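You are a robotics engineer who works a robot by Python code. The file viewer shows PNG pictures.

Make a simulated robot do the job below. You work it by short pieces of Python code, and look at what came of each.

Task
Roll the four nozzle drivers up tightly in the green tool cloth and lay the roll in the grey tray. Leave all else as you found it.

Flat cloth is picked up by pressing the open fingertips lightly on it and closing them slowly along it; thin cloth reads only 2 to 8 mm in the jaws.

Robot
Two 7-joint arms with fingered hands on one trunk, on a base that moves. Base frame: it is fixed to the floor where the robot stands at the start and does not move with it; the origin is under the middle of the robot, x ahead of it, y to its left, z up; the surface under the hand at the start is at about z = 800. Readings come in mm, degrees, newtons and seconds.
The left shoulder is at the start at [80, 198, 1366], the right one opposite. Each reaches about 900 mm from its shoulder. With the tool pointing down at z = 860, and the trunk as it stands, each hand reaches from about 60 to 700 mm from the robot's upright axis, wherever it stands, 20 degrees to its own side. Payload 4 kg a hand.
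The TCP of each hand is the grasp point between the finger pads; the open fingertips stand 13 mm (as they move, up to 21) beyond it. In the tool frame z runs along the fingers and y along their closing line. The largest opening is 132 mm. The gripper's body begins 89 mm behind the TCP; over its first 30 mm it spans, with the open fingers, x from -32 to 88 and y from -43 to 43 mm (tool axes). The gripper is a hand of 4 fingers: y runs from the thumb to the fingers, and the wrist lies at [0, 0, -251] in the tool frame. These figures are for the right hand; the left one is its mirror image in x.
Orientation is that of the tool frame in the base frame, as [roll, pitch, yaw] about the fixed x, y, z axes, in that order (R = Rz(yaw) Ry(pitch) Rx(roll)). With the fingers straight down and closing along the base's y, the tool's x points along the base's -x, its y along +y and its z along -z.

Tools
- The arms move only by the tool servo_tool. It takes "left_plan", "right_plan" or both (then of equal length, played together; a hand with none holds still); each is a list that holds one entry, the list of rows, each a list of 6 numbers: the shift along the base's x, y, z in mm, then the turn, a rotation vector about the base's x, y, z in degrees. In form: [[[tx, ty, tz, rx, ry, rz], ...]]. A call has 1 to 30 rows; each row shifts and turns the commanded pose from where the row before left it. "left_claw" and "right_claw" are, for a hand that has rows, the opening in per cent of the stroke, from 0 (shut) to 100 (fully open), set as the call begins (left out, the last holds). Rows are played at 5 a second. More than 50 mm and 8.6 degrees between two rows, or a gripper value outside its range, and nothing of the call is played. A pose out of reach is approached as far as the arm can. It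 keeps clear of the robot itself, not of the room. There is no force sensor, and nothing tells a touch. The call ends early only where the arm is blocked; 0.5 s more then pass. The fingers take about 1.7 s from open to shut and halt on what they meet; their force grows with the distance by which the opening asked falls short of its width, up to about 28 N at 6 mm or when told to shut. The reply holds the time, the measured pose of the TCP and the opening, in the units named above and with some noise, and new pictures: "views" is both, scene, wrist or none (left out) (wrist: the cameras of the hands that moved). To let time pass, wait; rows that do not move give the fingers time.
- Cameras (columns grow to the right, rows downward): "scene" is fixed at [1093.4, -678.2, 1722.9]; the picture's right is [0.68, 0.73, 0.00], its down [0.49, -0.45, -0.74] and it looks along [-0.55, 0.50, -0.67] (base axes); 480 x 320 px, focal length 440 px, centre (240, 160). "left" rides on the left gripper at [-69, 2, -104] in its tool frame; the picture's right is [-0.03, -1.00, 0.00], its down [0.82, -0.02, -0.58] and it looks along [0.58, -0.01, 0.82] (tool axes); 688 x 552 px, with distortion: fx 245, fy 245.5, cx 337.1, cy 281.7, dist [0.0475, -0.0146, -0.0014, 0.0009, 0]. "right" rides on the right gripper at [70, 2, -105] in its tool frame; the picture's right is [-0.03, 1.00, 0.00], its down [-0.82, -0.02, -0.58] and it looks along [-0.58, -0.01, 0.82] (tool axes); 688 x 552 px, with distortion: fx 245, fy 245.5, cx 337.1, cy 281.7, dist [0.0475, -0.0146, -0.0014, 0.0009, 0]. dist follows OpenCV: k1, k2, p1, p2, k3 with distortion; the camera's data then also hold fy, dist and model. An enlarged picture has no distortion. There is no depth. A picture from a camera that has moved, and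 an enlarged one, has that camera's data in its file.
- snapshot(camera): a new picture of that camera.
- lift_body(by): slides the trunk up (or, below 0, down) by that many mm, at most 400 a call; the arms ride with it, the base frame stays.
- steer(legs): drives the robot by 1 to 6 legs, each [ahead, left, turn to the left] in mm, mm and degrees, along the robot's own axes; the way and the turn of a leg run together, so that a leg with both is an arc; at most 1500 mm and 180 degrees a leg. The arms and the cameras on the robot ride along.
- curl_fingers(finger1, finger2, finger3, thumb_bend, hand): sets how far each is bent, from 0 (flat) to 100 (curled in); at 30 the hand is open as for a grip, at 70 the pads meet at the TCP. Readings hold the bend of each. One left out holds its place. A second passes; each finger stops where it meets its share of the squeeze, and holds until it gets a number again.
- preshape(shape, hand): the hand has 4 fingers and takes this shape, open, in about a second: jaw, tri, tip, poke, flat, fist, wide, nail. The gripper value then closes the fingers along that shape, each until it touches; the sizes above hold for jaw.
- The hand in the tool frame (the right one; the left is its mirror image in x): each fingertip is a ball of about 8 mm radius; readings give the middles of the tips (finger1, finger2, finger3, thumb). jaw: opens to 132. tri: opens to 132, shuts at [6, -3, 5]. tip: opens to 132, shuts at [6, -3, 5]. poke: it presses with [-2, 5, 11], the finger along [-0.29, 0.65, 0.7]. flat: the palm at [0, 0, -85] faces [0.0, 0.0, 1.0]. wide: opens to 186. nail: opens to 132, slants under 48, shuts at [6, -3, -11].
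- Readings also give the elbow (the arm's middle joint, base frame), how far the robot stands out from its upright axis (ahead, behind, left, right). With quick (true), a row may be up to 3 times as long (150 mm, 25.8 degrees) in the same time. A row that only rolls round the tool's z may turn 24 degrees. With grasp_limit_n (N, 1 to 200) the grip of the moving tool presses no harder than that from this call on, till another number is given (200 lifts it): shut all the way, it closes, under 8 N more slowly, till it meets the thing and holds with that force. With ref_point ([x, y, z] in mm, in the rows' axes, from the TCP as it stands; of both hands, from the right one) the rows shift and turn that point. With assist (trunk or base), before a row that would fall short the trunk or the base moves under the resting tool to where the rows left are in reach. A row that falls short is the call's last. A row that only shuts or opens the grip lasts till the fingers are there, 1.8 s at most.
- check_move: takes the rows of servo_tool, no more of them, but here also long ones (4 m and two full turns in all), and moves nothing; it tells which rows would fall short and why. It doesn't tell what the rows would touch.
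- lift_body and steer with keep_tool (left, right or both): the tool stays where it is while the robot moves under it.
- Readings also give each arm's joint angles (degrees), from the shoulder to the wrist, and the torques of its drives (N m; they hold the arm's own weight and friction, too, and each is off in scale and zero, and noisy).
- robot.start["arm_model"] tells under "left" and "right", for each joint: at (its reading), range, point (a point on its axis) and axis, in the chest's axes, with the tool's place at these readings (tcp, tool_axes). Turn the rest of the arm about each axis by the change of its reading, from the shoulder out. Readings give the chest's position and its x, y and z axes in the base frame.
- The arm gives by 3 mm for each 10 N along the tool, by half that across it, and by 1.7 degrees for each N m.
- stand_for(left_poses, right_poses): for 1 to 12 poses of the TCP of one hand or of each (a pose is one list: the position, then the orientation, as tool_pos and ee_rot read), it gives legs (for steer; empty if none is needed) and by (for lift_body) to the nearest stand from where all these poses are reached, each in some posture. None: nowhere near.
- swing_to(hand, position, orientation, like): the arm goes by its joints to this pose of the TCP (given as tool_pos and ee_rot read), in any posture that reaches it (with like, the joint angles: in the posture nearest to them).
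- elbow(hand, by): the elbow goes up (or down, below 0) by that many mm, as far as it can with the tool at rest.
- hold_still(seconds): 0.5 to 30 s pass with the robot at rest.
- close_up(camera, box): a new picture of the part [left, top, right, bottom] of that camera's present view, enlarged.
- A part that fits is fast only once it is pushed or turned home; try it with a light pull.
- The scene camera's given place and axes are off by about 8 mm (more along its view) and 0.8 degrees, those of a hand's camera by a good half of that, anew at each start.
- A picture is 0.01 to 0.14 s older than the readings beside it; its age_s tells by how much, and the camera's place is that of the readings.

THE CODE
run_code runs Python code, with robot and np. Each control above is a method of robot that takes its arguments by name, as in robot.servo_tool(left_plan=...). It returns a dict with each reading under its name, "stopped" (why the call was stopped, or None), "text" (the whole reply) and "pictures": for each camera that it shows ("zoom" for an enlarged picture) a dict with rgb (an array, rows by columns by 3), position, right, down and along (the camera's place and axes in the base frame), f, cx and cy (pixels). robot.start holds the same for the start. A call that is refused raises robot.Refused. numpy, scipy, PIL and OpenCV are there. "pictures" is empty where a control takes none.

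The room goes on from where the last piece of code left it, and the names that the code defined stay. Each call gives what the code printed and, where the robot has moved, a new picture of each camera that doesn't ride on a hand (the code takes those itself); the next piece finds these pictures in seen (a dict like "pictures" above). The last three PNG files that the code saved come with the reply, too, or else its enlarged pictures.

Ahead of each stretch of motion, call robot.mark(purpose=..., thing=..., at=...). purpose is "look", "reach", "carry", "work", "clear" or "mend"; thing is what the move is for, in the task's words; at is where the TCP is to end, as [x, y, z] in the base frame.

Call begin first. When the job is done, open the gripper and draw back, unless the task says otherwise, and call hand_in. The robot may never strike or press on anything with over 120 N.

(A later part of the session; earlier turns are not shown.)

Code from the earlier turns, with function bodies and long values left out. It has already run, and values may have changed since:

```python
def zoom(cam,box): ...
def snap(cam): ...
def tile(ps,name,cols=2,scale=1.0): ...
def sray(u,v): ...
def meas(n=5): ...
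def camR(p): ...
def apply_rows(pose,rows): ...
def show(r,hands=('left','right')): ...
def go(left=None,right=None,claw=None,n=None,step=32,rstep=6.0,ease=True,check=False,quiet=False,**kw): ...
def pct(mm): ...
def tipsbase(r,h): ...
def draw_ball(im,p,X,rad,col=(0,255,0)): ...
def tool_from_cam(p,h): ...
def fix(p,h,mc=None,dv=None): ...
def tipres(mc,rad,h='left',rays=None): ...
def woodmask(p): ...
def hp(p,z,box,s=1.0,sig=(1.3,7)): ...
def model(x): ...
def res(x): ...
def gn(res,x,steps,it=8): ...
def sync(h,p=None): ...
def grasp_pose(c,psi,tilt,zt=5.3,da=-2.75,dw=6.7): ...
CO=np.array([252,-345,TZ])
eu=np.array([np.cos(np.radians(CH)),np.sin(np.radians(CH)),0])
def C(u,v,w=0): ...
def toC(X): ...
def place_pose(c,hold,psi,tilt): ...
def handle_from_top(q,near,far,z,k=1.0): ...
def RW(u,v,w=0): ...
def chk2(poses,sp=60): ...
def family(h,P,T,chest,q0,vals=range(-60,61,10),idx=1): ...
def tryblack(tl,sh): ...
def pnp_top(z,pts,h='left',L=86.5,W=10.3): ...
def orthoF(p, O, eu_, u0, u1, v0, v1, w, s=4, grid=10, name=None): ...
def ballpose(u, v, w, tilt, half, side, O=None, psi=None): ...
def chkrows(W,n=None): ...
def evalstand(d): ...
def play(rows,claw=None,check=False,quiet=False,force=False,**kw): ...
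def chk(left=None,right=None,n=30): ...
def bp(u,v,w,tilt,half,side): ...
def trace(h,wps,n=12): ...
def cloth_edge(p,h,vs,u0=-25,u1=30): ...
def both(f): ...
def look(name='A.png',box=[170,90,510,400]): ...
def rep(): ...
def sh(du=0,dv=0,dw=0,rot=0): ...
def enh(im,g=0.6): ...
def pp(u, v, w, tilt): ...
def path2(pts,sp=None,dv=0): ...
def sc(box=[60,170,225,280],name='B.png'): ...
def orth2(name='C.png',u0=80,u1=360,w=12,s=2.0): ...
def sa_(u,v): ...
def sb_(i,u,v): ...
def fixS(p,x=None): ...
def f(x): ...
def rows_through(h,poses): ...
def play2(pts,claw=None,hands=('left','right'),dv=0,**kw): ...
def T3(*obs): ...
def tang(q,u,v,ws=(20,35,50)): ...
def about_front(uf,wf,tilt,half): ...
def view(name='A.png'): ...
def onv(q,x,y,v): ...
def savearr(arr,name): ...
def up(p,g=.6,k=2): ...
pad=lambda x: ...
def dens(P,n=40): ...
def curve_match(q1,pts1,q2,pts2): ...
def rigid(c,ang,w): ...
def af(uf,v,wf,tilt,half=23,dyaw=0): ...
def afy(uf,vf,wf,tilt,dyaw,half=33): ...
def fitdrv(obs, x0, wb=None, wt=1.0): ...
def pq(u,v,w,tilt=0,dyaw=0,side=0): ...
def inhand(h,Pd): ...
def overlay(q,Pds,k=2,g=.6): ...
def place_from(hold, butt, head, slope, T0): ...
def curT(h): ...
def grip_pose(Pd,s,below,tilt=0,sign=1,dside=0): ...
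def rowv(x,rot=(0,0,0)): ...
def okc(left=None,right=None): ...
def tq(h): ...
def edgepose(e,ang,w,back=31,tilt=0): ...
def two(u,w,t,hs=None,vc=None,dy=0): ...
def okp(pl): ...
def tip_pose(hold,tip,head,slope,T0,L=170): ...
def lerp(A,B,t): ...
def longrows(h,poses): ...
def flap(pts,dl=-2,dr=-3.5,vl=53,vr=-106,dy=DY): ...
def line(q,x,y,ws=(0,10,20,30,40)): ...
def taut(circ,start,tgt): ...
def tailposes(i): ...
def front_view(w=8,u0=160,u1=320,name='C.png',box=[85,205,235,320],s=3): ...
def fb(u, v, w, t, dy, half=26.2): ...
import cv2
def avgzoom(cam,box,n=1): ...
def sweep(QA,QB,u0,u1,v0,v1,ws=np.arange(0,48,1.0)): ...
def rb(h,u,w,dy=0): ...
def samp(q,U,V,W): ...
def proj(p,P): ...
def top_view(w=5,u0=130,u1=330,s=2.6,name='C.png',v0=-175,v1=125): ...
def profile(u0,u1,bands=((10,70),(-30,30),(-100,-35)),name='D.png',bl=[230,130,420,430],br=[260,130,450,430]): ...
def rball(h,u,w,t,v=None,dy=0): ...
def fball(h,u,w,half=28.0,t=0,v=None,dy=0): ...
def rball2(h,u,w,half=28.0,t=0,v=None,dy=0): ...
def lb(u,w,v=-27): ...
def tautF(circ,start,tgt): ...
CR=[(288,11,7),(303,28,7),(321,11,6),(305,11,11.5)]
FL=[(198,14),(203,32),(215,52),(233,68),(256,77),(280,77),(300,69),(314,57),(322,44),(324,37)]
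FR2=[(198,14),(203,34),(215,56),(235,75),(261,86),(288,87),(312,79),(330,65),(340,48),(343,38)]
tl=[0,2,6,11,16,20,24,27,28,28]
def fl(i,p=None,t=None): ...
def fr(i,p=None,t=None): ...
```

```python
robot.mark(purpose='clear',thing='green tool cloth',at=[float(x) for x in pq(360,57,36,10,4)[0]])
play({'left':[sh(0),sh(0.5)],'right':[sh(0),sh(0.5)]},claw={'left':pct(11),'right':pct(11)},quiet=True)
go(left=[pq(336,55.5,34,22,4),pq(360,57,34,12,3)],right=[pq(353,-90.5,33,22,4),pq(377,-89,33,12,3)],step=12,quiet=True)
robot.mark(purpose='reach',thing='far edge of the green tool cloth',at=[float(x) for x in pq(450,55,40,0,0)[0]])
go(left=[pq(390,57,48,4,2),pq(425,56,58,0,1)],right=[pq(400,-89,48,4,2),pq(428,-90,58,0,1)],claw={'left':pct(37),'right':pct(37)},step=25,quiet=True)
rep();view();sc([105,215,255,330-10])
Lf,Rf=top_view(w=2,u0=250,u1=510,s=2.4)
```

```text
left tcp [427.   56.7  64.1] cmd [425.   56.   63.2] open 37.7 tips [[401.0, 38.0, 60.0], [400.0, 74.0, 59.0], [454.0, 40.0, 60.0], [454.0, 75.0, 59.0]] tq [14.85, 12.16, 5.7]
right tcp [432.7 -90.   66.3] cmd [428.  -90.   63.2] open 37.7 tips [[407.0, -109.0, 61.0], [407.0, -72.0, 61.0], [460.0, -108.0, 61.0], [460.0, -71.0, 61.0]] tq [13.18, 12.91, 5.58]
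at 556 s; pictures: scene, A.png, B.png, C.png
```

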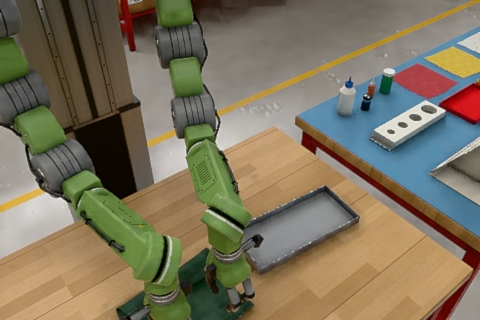

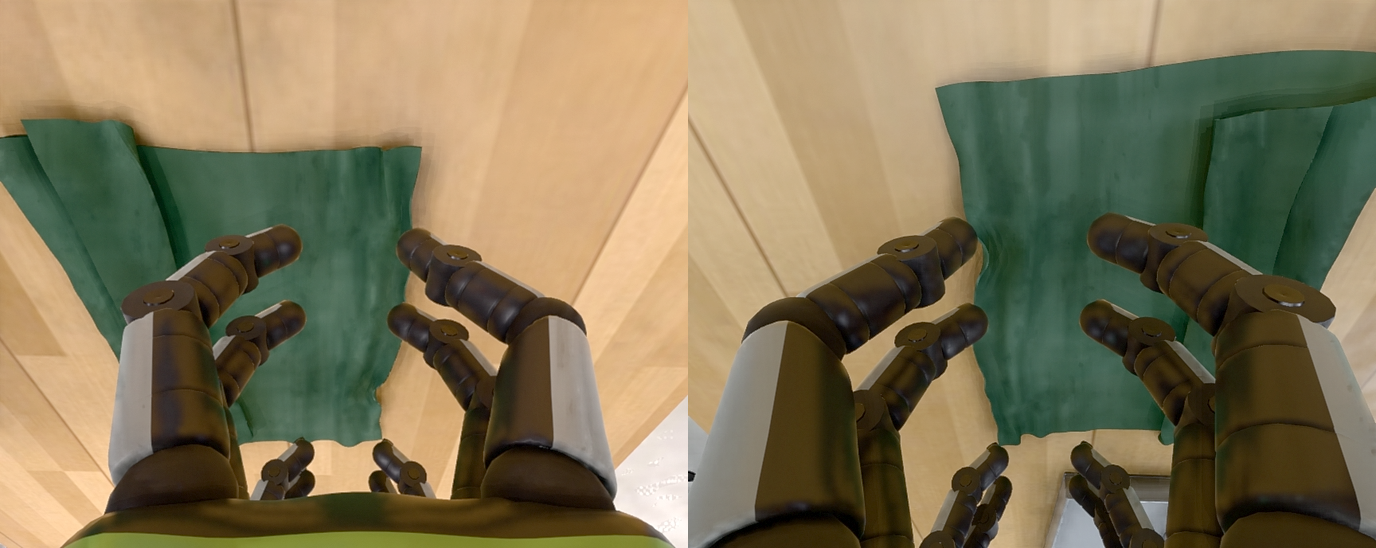

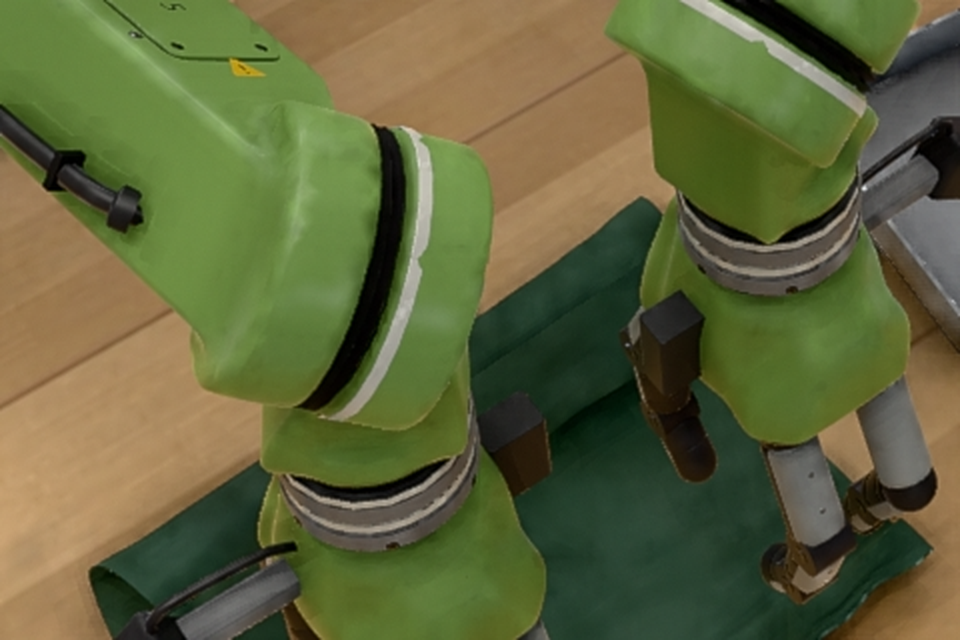

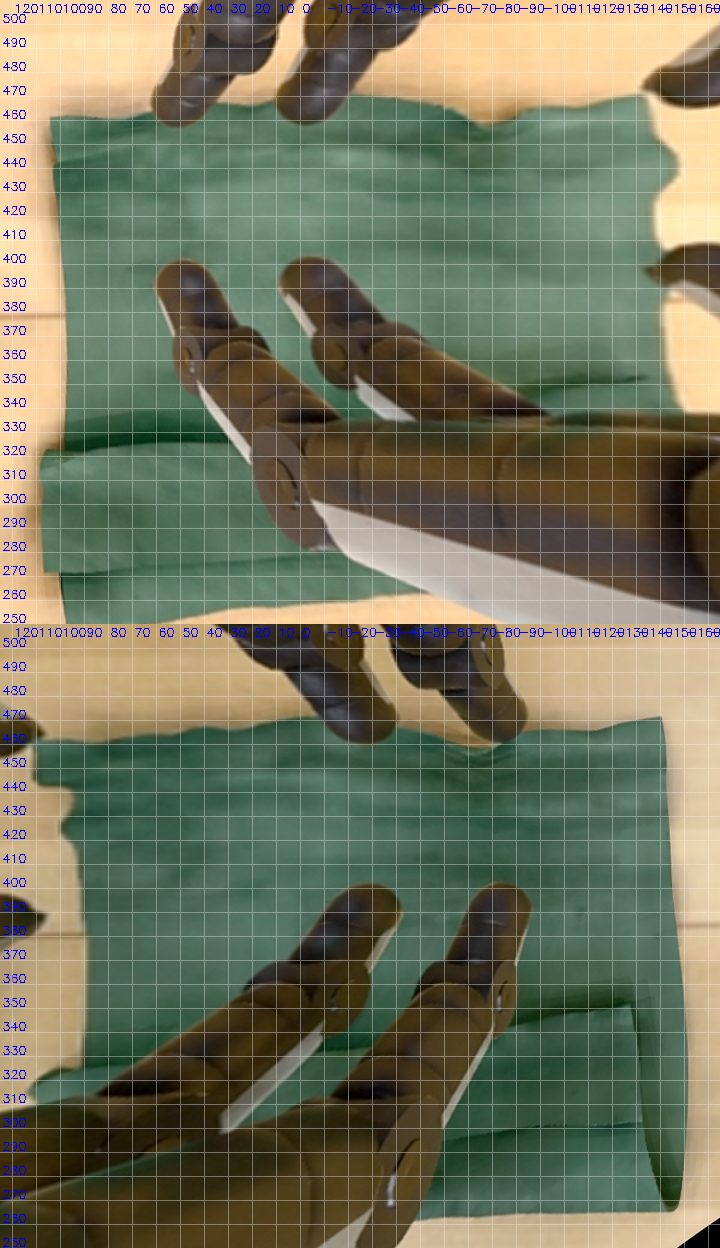

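```python
ZL=fix(avgzoom('left',[300,130,480,420],2),'left');ZR=fix(avgzoom('right',[220,70,400,420],2),'right')
savearr(np.vstack([enh(orthoF(q,CO,eu,410,490,-175,125,1.5,s=4,grid=10),.75) for q in (ZL,ZR)]),'C.png')
profile(250,380,bands=((70,100),(20,70),(-60,-10),(-125,-85)),bl=[130,110,380,430],br=[330,90,580,430])
```

```text
code75:4: RuntimeWarning: invalid value encountered in power
  f=(im.astype(np.float32)/255)**g;return (f*255).astype(np.uint8)
code75:4: RuntimeWarning: invalid value encountered in cast
  f=(im.astype(np.float32)/255)**g;return (f*255).astype(np.uint8)
code225:18: RuntimeWarning: invalid value encountered in divide
  sc_.append(num/den)
70 100 [(268, 6), (273, 5), (288, 1), (298, 18), (303, 34), (308, 25), (318, 32), (328, 3), (333, 4), (338, 31), (343, 50), (353, 13), (358, 17), (363, 0), (373, 20)]
code228:15: RuntimeWarning: invalid value encountered in cast
  im=cv2.resize((np.clip(s_[::-1],0,1)*255).astype(np.uint8),None,fx=5,fy=5,interpolation=cv2.INTER_NEAREST);im[:,-2:]=255;ims.append(im)
20 70 [(263, 38), (268, 39), (273, 37), (298, 16), (343, 9), (368, 3)]
-60 -10 [(253, 34), (258, 45), (318, 26), (378, 4)]
-125 -85 [(273, 41), (293, 0), (303, 44), (318, 36), (323, 4), (338, 9), (343, 10), (348, 4), (368, 4), (373, 36)]
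at 556 s; pictures: C.png
```

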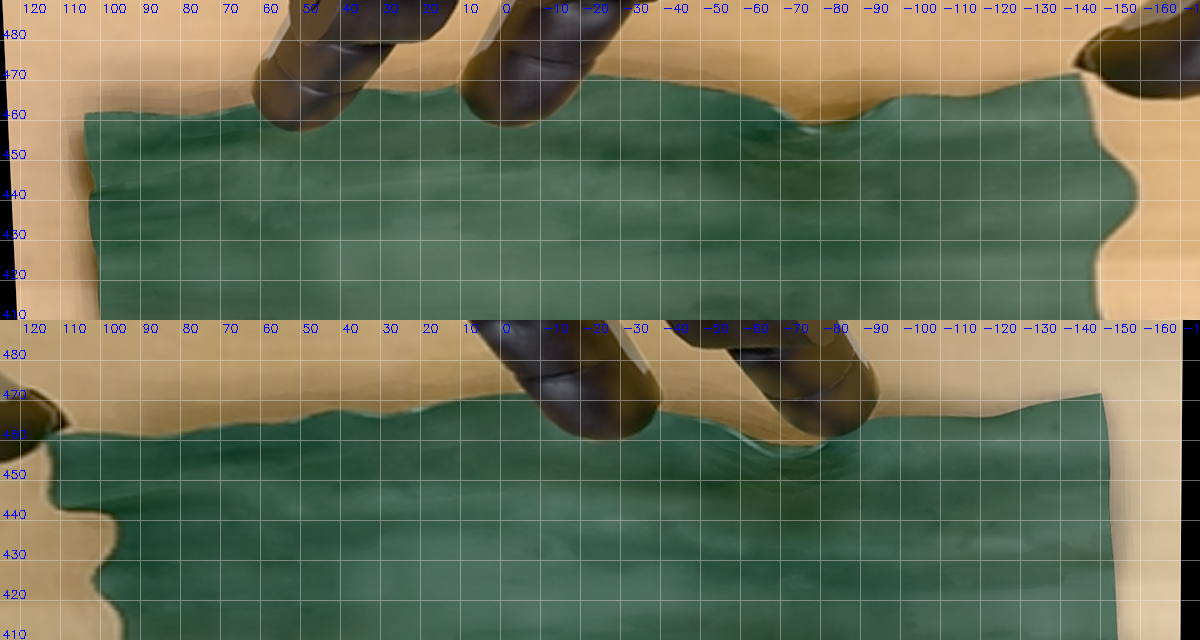

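```python
tL=pq(431.5,50,7,0,4.5);tR=pq(428.7,-106,6.3,0,5)
robot.mark(purpose='reach',thing='far edge of the green tool cloth',at=[float(x) for x in tL[0]])
go(left=[pq(431,51,25,0,4),tL],right=[pq(428.7,-104,25,0,4.5),tR],step=18,quiet=True)
rep();view()
```

```text
left tcp [433.8  50.   14.3] cmd [431.5  50.   12.2] open 37.8 tips [[409.0, 30.0, 10.0], [406.0, 66.0, 9.0], [461.0, 34.0, 9.0], [459.0, 70.0, 10.0]] tq [12.72, 9.31, 3.96]
right tcp [ 429.5 -104.7   16. ] cmd [ 428.7 -106.    11.5] open 37.7 tips [[402.0, -89.0, 11.0], [405.0, -125.0, 11.0], [458.0, -120.0, 11.0], [455.0, -84.0, 11.0]] tq [12.63, 11.35, 5.32]
at 557 s; pictures: scene, A.png
```

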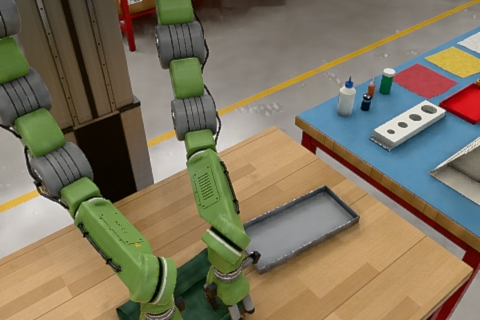

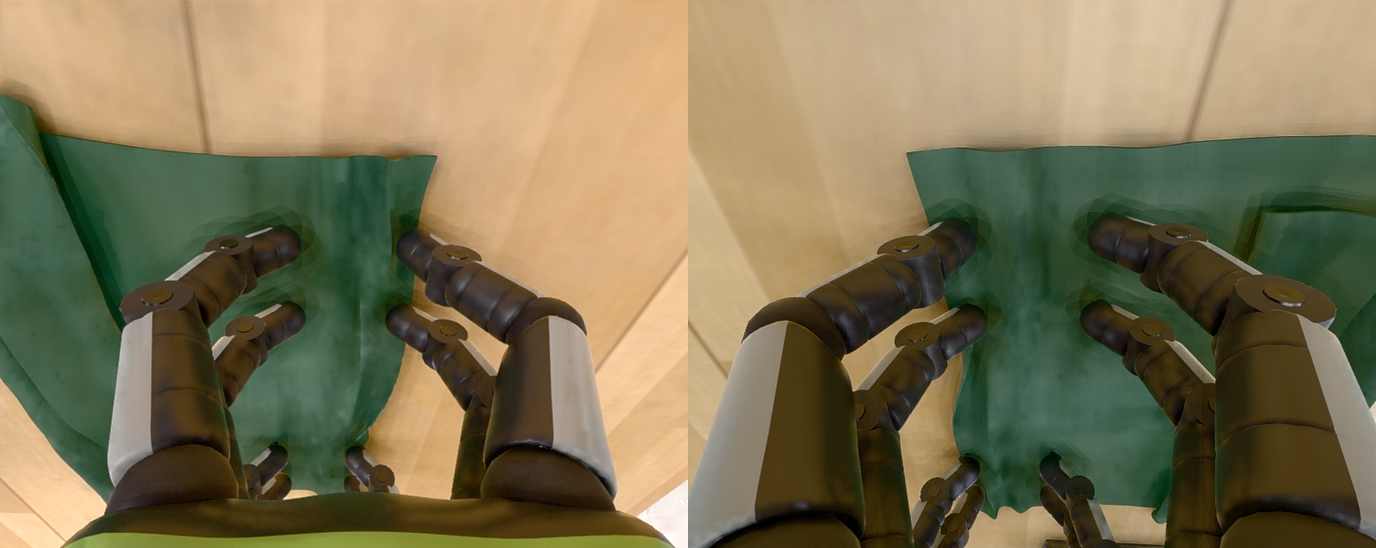

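```python
robot.mark(purpose='work',thing='far edge of the green tool cloth',at=[float(x) for x in pq(414.5,49,7,0,4.5)[0]])
rows=[sh(-5,-0.4),sh(-7,-0.5),sh(-5,-0.4),sh(0),sh(0)]
play({'left':rows,'right':rows},claw={'left':0,'right':0},quiet=True,grasp_limit_n=14)
rep();view()
```

```text
left tcp [418.4  49.5  15.1] cmd [414.5  48.7  12.2] open 2.7 tips [[410.0, 30.0, 10.0], [407.0, 67.0, 10.0], [432.0, 33.0, 10.0], [425.0, 68.0, 10.0]] tq [11.94, 8.67, 2.91]
right tcp [ 415.2 -107.4   15. ] cmd [ 411.7 -107.3   11.5] open 1.1 tips [[405.0, -91.0, 9.0], [405.0, -126.0, 10.0], [424.0, -125.0, 9.0], [423.0, -88.0, 10.0]] tq [11.43, 10.48, 4.16]
at 559 s; pictures: scene, A.png
```

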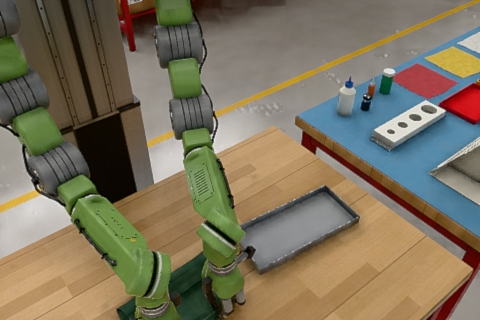

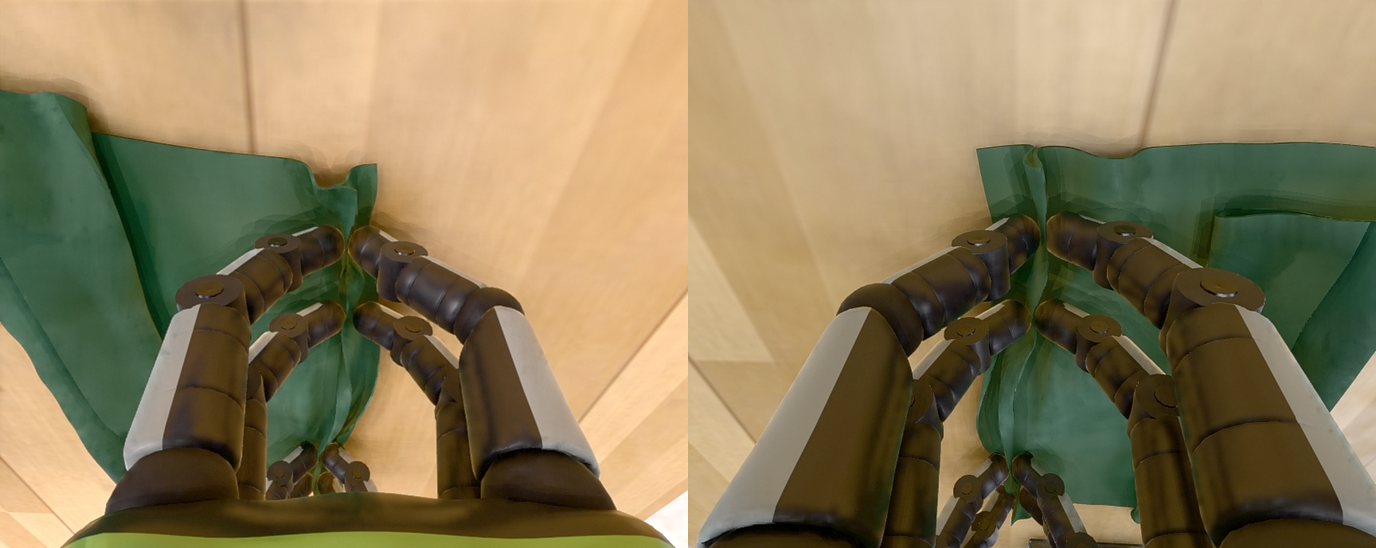

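```python
CL2=[(279.5,11,13),(295.5,24,14),(311.5,11,14)]
CR2=[(288.5,11,9),(303.5,28,9.5),(321.5,10,9),(305.5,11,13)]
from scipy.optimize import brentq
def invol(circ,start,L,c,ang):
    d=np.array([np.cos(np.radians(ang)),np.sin(np.radians(ang))])
    f=lambda r: taut(circ,start,np.array(c)+r*d)-L
    r=brentq(f,33,160);return np.array(c)+r*d
angs=[2,12,27,45,65,85,105,125,145,160,172]
PL=[];PR=[]
for a in angs:
    p=invol(CL2,(311.5,0),105.5,(296,12),a);q=invol(CR2,(321.5,0),93,(305,12),a)
    PL.append(p);PR.append(q);print(a,np.round(p,1),np.round(q,1))
```

```text
2 [415.7  16.2] [413.2  15.8]
12 [410.   36.2] [408.1  33.9]
27 [394.5  62.2] [394.4  57.5]
45 [368.1  84.1] [370.7  77.7]
65 [334.6  94.7] [340.4  87.9]
85 [303.   92.1] [311.5  86.2]
105 [277.8  79.8] [287.9  75.7]
125 [261.  62.] [271.6  59.7]
145 [254.   41.4] [265.  40.]
160 [255.5  26.7] [266.8  25.9]
172 [260.   17.1] [271.4  16.7]
at 559 s; pictures: none, as the robot has not moved
```

```python
tt=[0,0,-1,-4,-8,-12,-16,-20,-23,-24,-24]
def tlp(i,p=None,t=None,dv=0):
    u,w=PL[i] if p is None else p; return pq(u-2,48.7-0.06*(416-u)+dv,w,tt[i] if t is None else t,4.5)
def trp(i,p=None,t=None,dv=0):
    u,w=PR[i] if p is None else p; return pq(u-3.2,-107.3-0.06*(413-u)+dv,w-1.2,tt[i] if t is None else t,4.5)
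print(okc(left=[tlp(i) for i in range(10)],right=[trp(i) for i in range(10)]))
robot.mark(purpose='work',thing='green tool cloth',at=[float(x) for x in tlp(9)[0]])
go(left=[tlp(i) for i in range(7)],right=[trp(i) for i in range(7)],step=20,quiet=True)
rep();view();sc([85,205,235,320])
Lf,Rf=top_view(w=12,u0=230,u1=380,s=3.5)
```

```text
ok
left tcp [278.3  39.6  84.6] cmd [274.4  40.3  84.8] open 0.0 tips [[274.0, 22.0, 77.0], [269.0, 57.0, 77.0], [285.0, 58.0, 82.0], [291.0, 22.0, 81.0]] tq [6.72, 8.99, 5.61]
right tcp [ 284.9 -115.1   82.3] cmd [ 283.3 -114.9   79.5] open 0.0 tips [[277.0, -134.0, 75.0], [280.0, -97.0, 74.0], [292.0, -133.0, 77.0], [294.0, -97.0, 78.0]] tq [2.81, 8.48, 6.01]
at 567 s; pictures: scene, A.png, B.png, C.png
```

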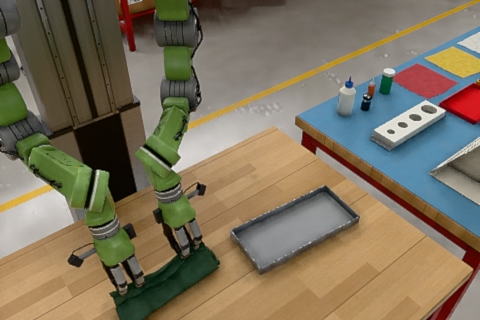

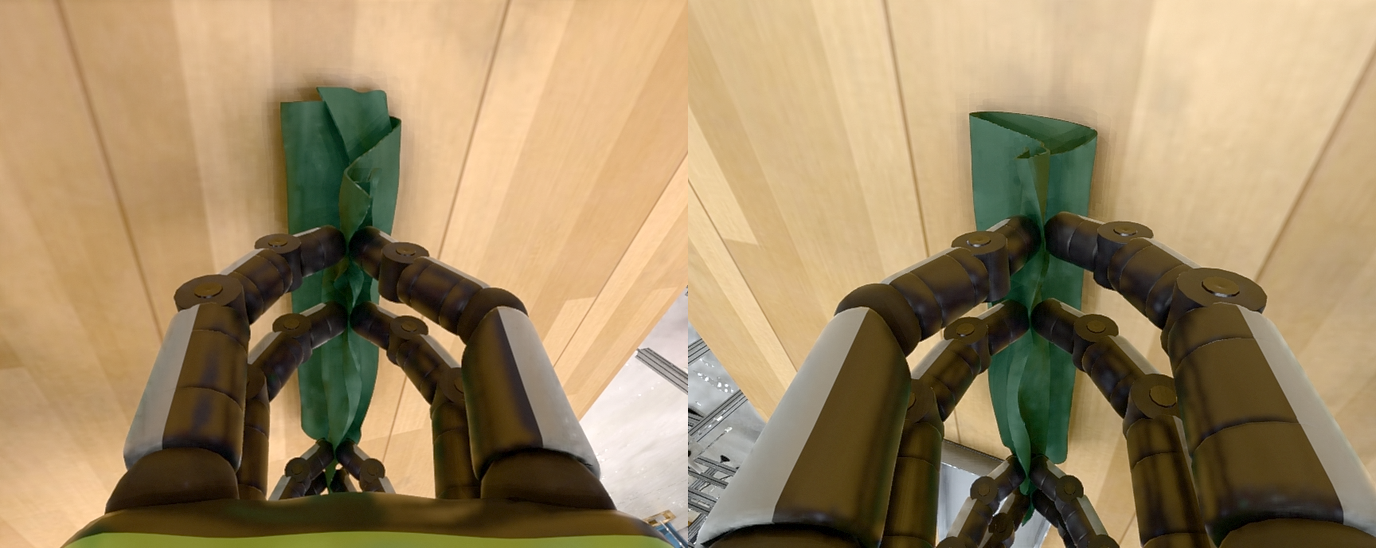

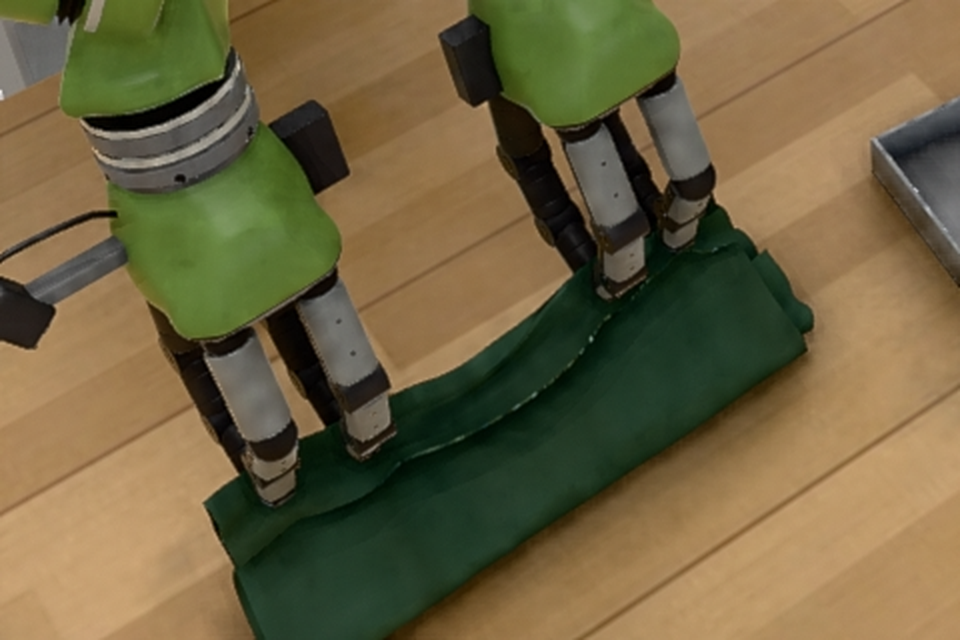

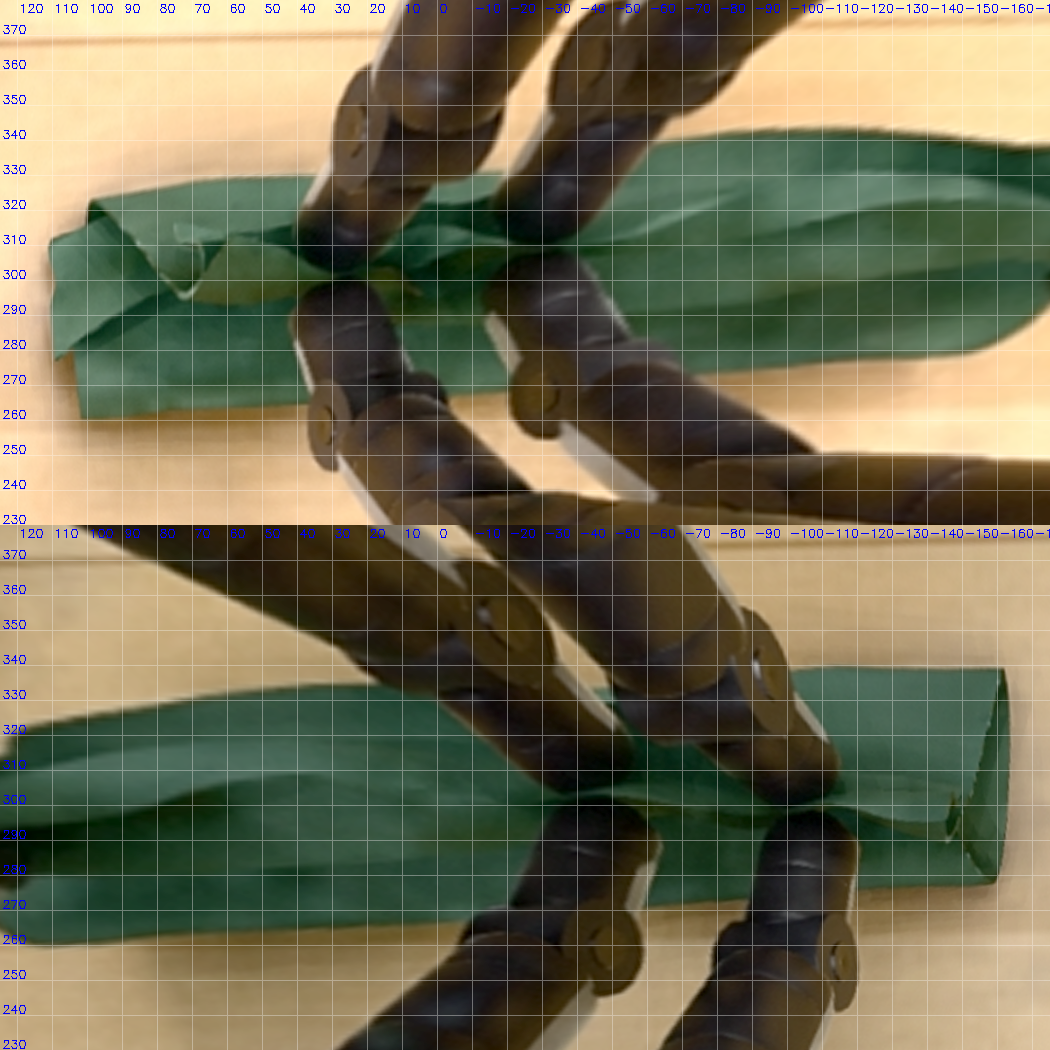

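```python
def scene_ortho(w=4,u0=240,u1=380,box=[100,225,230,320],s=3.5,n=2):
    S=fixS(avgzoom('scene',box,n)) if n>1 else fixS(zoom('scene',box))
    return enh(orthoF(S,CO,eu,u0,u1,-175,125,w,s=s,grid=10),.75)
savearr(scene_ortho(),'C.png')
print(toC(Lf['position']),toC(Rf['position']),toC(seen['scene']['position']))
```

```text
[237.55092732 114.20630539 190.5933189 ] [ 263.22212996 -183.28695275  179.33954513] [ 871.61960672 -243.42444654  922.7       ]
at 570 s; pictures: C.png
```

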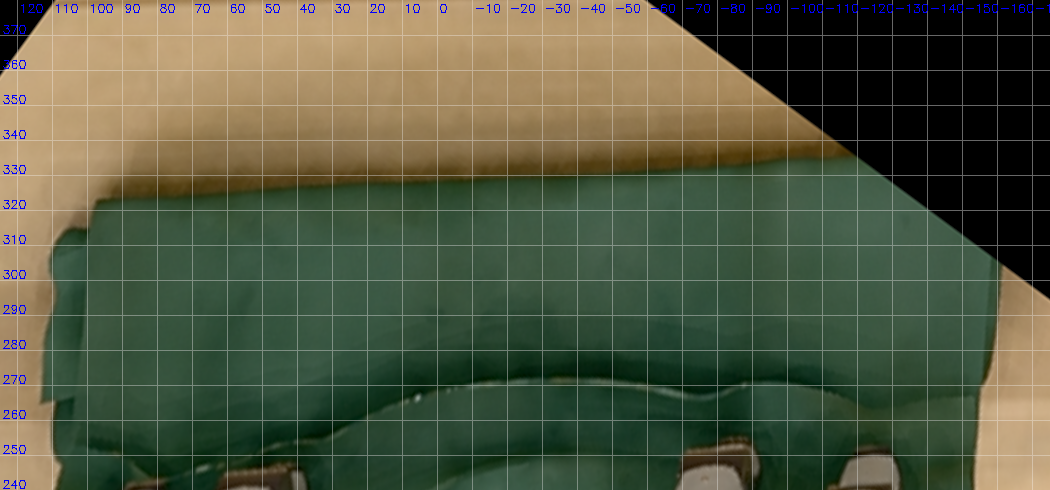

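```python
def pl(a,L): return invol(CL2,(311.5,0),L,(296,12),a)
def pr(a,L): return invol(CR2,(321.5,0),L,(305,12),a)
A=[(110,108.5,98),(118,110,101)]
print([(np.round(pl(a,l),1),np.round(pr(a,r_),1)) for a,l,r_ in A])
go(left=[tlp(6,pl(a,l),t) for (a,l,r_),t in zip(A,(-17,-18.5))],right=[trp(6,pr(a,r_),t) for (a,l,r_),t in zip(A,(-17,-18.5))],step=8,quiet=True)
rep();view()
Lf=fix(snap('left'),'left');Rf=fix(snap('right'),'right')
savearr(np.vstack([enh(orthoF(q,CO,eu,240,350,-175,125,12,s=3.5,grid=10),.75) for q in (Lf,Rf)]+[scene_ortho(u0=240,u1=350,box=[100,225,230,320])]),'C.png')
```

```text
[(array([271.7,  78.7]), array([281.3,  77.1])), (array([263.6,  72.9]), array([272.4,  73.3]))]
left tcp [263.7  40.   78.1] cmd [260.   39.4  77.8] open 0.0 tips [[261.0, 22.0, 71.0], [255.0, 58.0, 70.0], [270.0, 58.0, 75.0], [276.0, 23.0, 75.0]] tq [4.84, 8.86, 5.72]
right tcp [ 269.5 -117.7   79.3] cmd [ 267.6 -115.9   77. ] open 0.0 tips [[261.0, -136.0, 70.0], [265.0, -99.0, 71.0], [277.0, -136.0, 74.0], [279.0, -99.0, 75.0]] tq [1.4, 7.87, 5.8]
at 579 s; pictures: scene, A.png, C.png
```

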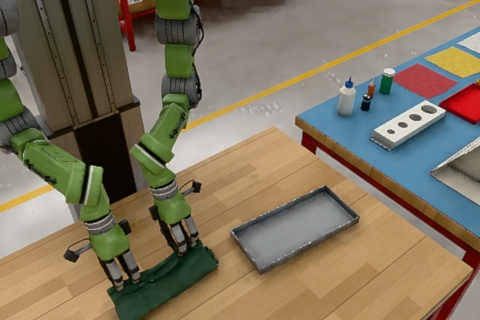

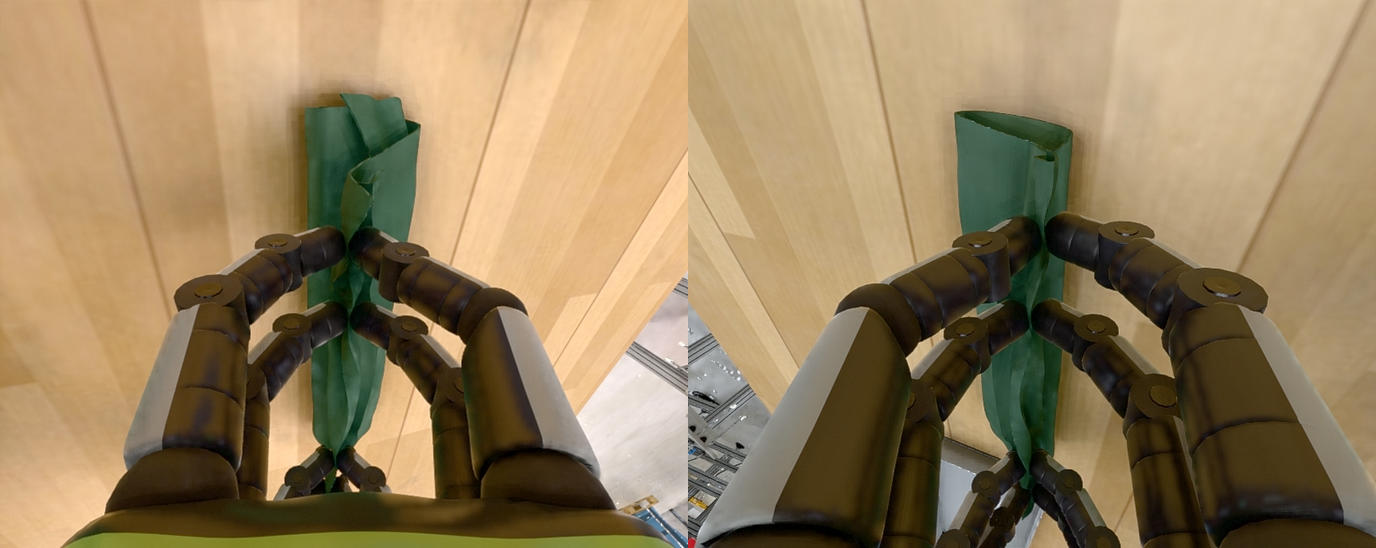

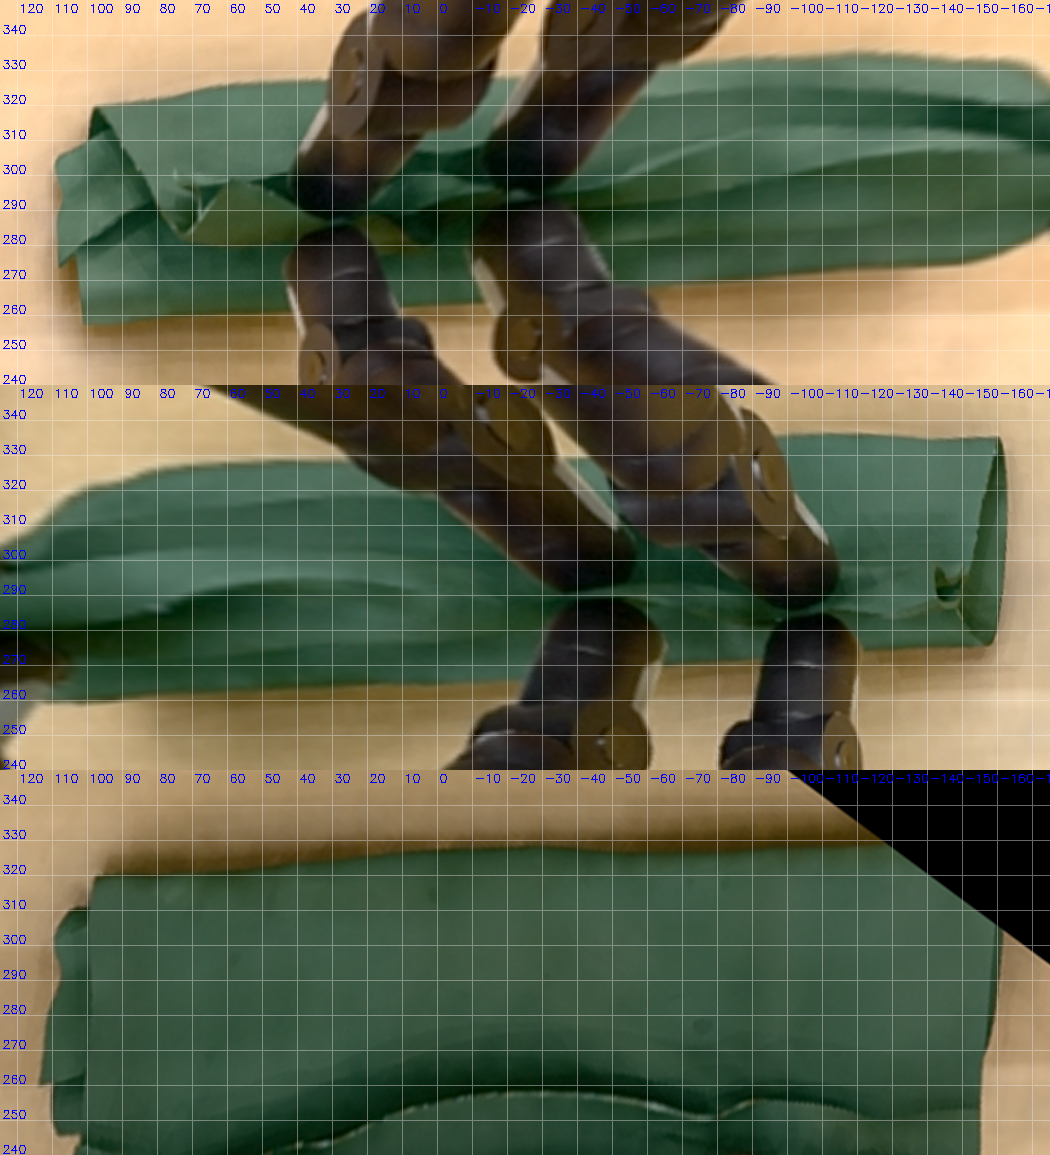

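```python
A=[(130,109.5,100.5),(145,109.5,100),(158,109.5,100)]
print([(np.round(pl(a,l),1),np.round(pr(a,r_),1)) for a,l,r_ in A])
T_=(-20.5,-23,-24)
go(left=[tlp(6,pl(a,l),t) for (a,l,r_),t in zip(A,T_)],right=[trp(6,pr(a,r_),t) for (a,l,r_),t in zip(A,T_)],step=12,quiet=True)
rep();view();sc([85,205,235,320])
Lf=fix(snap('left'),'left');Rf=fix(snap('right'),'right')
savearr(np.vstack([enh(orthoF(q,CO,eu,230,350,-175,125,12,s=3.5,grid=10),.75) for q in (Lf,Rf)]+[scene_ortho(u0=240,u1=350,box=[100,225,230,320],n=1)]),'C.png')
```

```text
[(array([255.4,  60.4]), array([263.7,  61.2])), (array([250.3,  44. ]), array([258.5,  44.6])), (array([250.5,  30.4]), array([258.4,  30.8]))]
left tcp [247.6  37.9  33.7] cmd [246.4  38.6  35.1] open 0.0 tips [[240.0, 56.0, 25.0], [246.0, 20.0, 26.0], [255.0, 56.0, 31.0], [260.0, 21.0, 32.0]] tq [3.81, 8.36, 5.9]
right tcp [ 255.7 -118.9   34.3] cmd [ 253.1 -116.7   34.4] open 0.0 tips [[249.0, -137.0, 24.0], [252.0, -100.0, 25.0], [263.0, -137.0, 30.0], [266.0, -100.0, 31.0]] tq [-0.19, 6.3, 5.36]
at 588 s; pictures: scene, A.png, B.png, C.png
```

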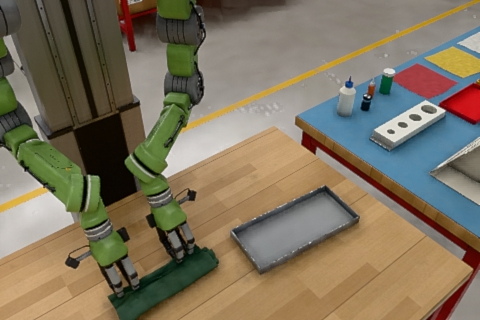

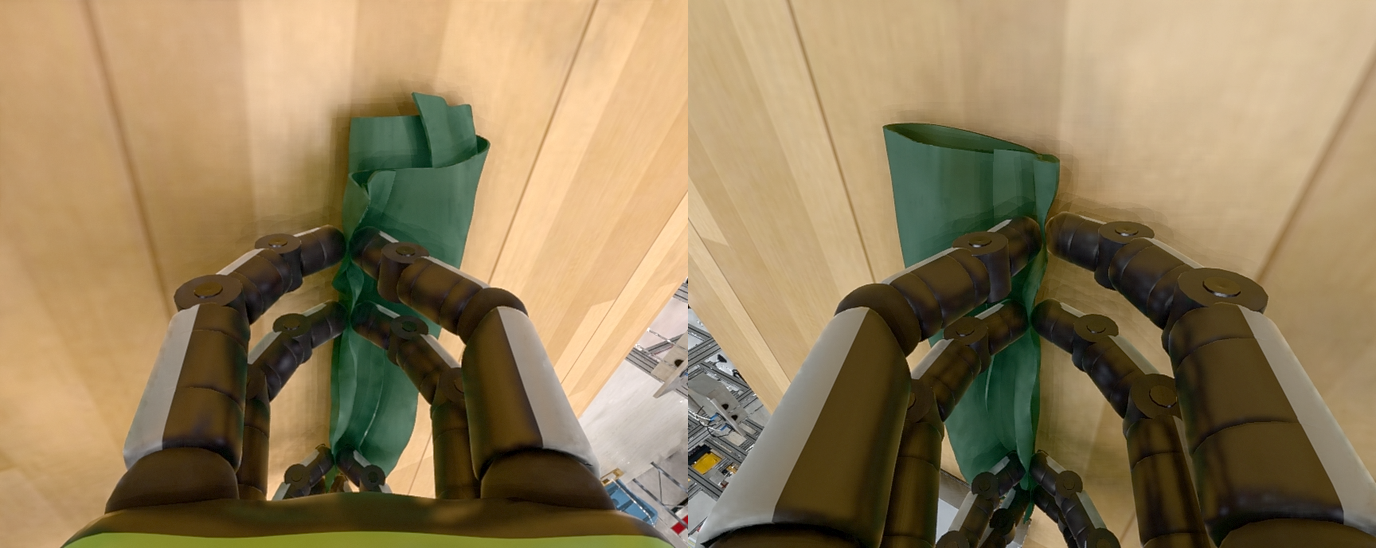

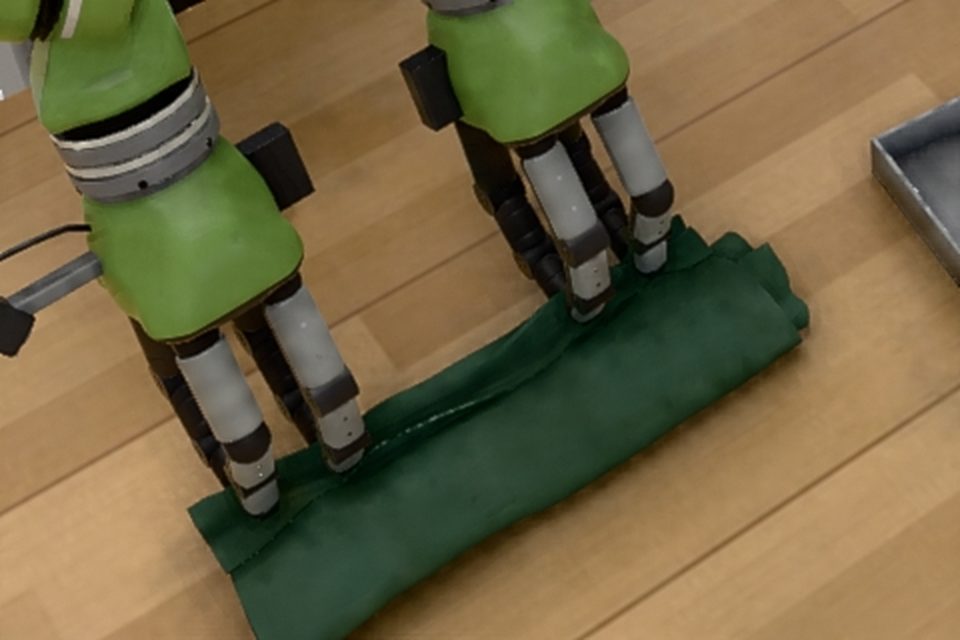

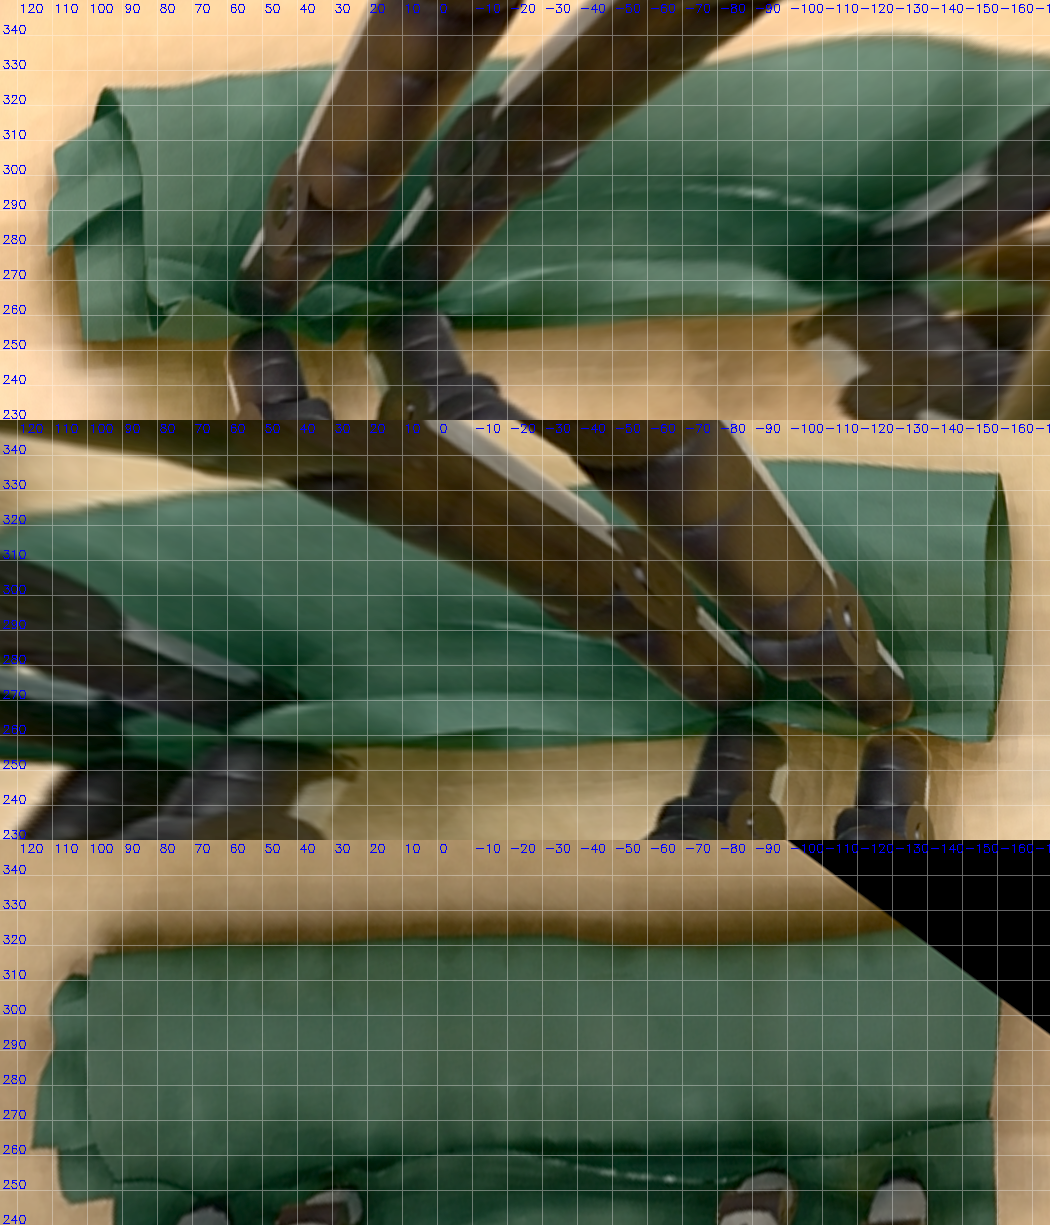

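```python
def profile2(u0,u1,bands,bl,br,wmax=60,name='D.png'):
    ZL=fix(avgzoom('left',bl,2),'left');ZR=fix(avgzoom('right',br,2),'right');ims=[]
    for v0,v1 in bands:
        s_=np.nan_to_num(sweep(ZL,ZR,u0,u1,v0,v1,np.arange(0,wmax,1.0)));print(v0,v1,[(u0+i,int(np.argmax(s_[:,i]))) for i in range(3,u1-u0,5) if s_[:,i].max()>0.62])
        im=cv2.resize((np.clip(s_[::-1],0,1)*255).astype(np.uint8),None,fx=4,fy=4,interpolation=cv2.INTER_NEAREST);im[:,-2:]=255;ims.append(im)
    savearr(np.dstack([np.hstack(ims)]*3),name);return ZL,ZR
import warnings;warnings.filterwarnings('ignore')
ZL,ZR=profile2(235,345,((40,80),(-50,-10),(-110,-60)),[290,110,510,440],[220,110,440,440])
tile([enh(ZL['rgb'],.7),enh(ZR['rgb'],.7)],'A.png')
a=zoom('scene',[105,285,165,320]);b=zoom('scene',[175,232,235,277])
tile([enh(a['rgb'],.6),enh(b['rgb'],.6)],'B.png')
```

```text
40 80 [(238, 27), (248, 28), (253, 28), (258, 29), (263, 17), (298, 48), (303, 49), (313, 23), (318, 19), (323, 18), (343, 34)]
-50 -10 [(238, 14), (243, 11), (248, 34), (253, 0), (258, 33), (263, 31), (273, 33), (278, 54), (308, 42), (338, 23)]
-110 -60 [(238, 31), (243, 29), (253, 24), (258, 28), (288, 52), (293, 37), (298, 40), (303, 55), (313, 31), (328, 10), (333, 41), (343, 18)]
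at 595 s; pictures: D.png, A.png, B.png
```

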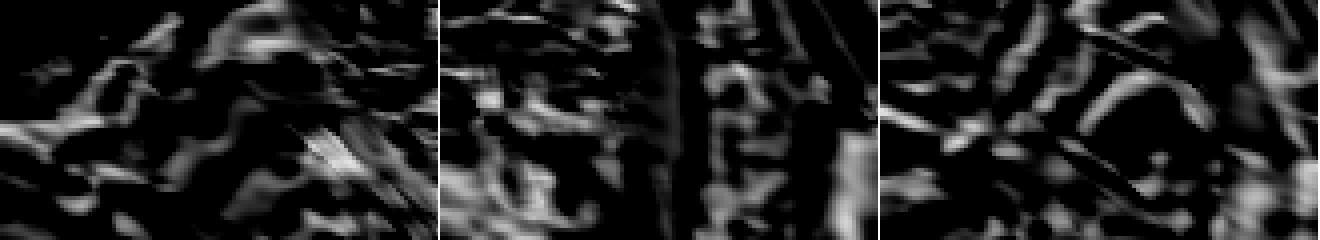

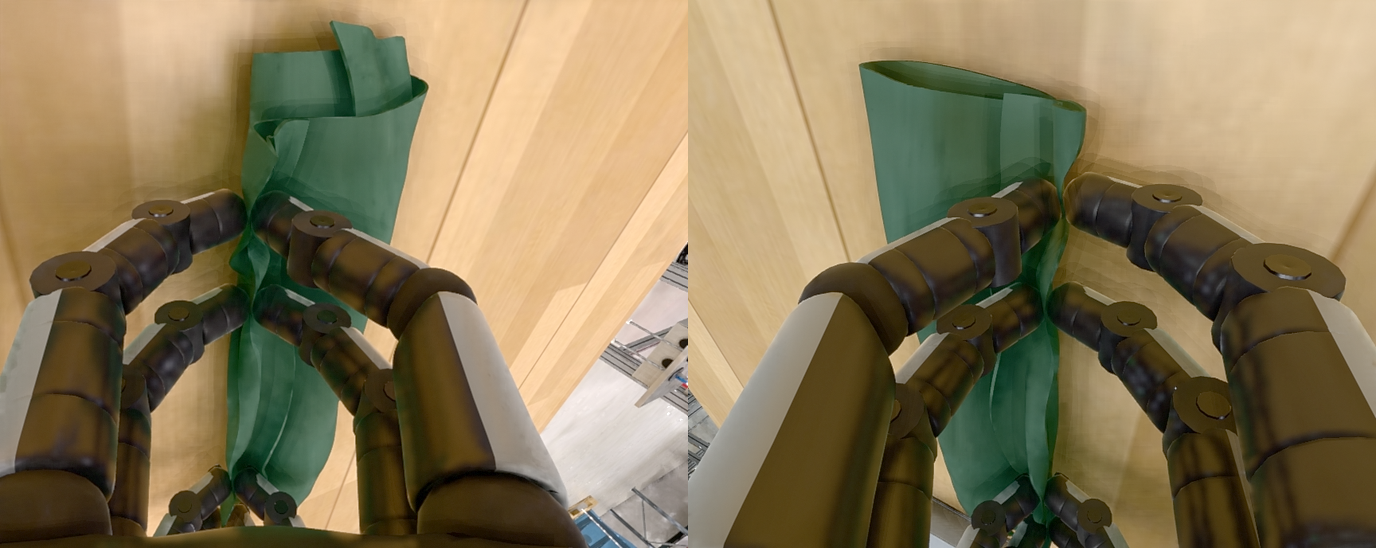

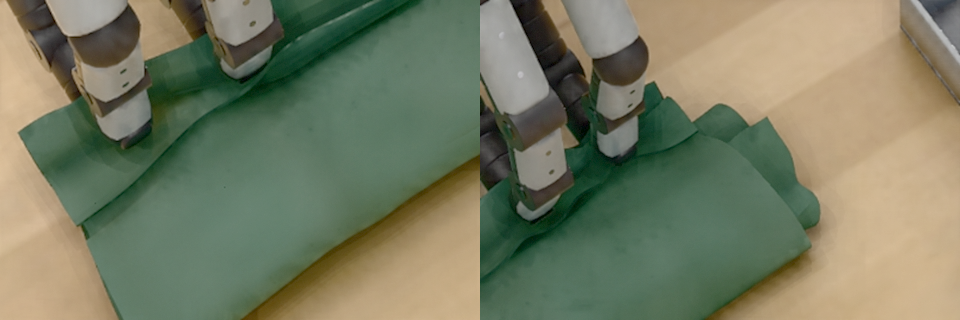

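```python
A=[(145,107,97,-23),(125,105,94,-20),(105,104,92,-16),(85,103,91,-12),(65,103,91,-8),(45,103,91,-4),(27,103,91,-1),(12,103.5,91,0)]
Lw=[tlp(6,pl(a,l),t) for a,l,r_,t in A]+[pq(412,48.7,13,0,4.5),pq(412,48.7,9,0,4.5)]
Rw=[trp(6,pr(a,r_),t) for a,l,r_,t in A]+[pq(408,-107.3,12,0,4.5),pq(408,-107.3,8,0,4.5)]
robot.mark(purpose='mend',thing='far edge of the green tool cloth',at=[float(x) for x in Lw[-1][0]])
go(left=Lw,right=Rw,step=22,quiet=True)
rep();view();sc([105,215,255,320])
Lf,Rf=top_view(w=2,u0=250,u1=480,s=2.6)
```

```text
left tcp [416.1  49.   17.6] cmd [412.   48.7  14.2] open 0.0 tips [[410.0, 30.0, 11.0], [406.0, 67.0, 12.0], [422.0, 67.0, 12.0], [427.0, 31.0, 11.0]] tq [13.0, 10.37, 4.67]
right tcp [ 412.  -106.8   16.2] cmd [ 408.  -107.3   13.2] open 0.0 tips [[402.0, -126.0, 10.0], [404.0, -90.0, 9.0], [417.0, -125.0, 9.0], [420.0, -89.0, 9.0]] tq [11.11, 10.19, 4.63]
at 603 s; pictures: scene, A.png, B.png, C.png
```

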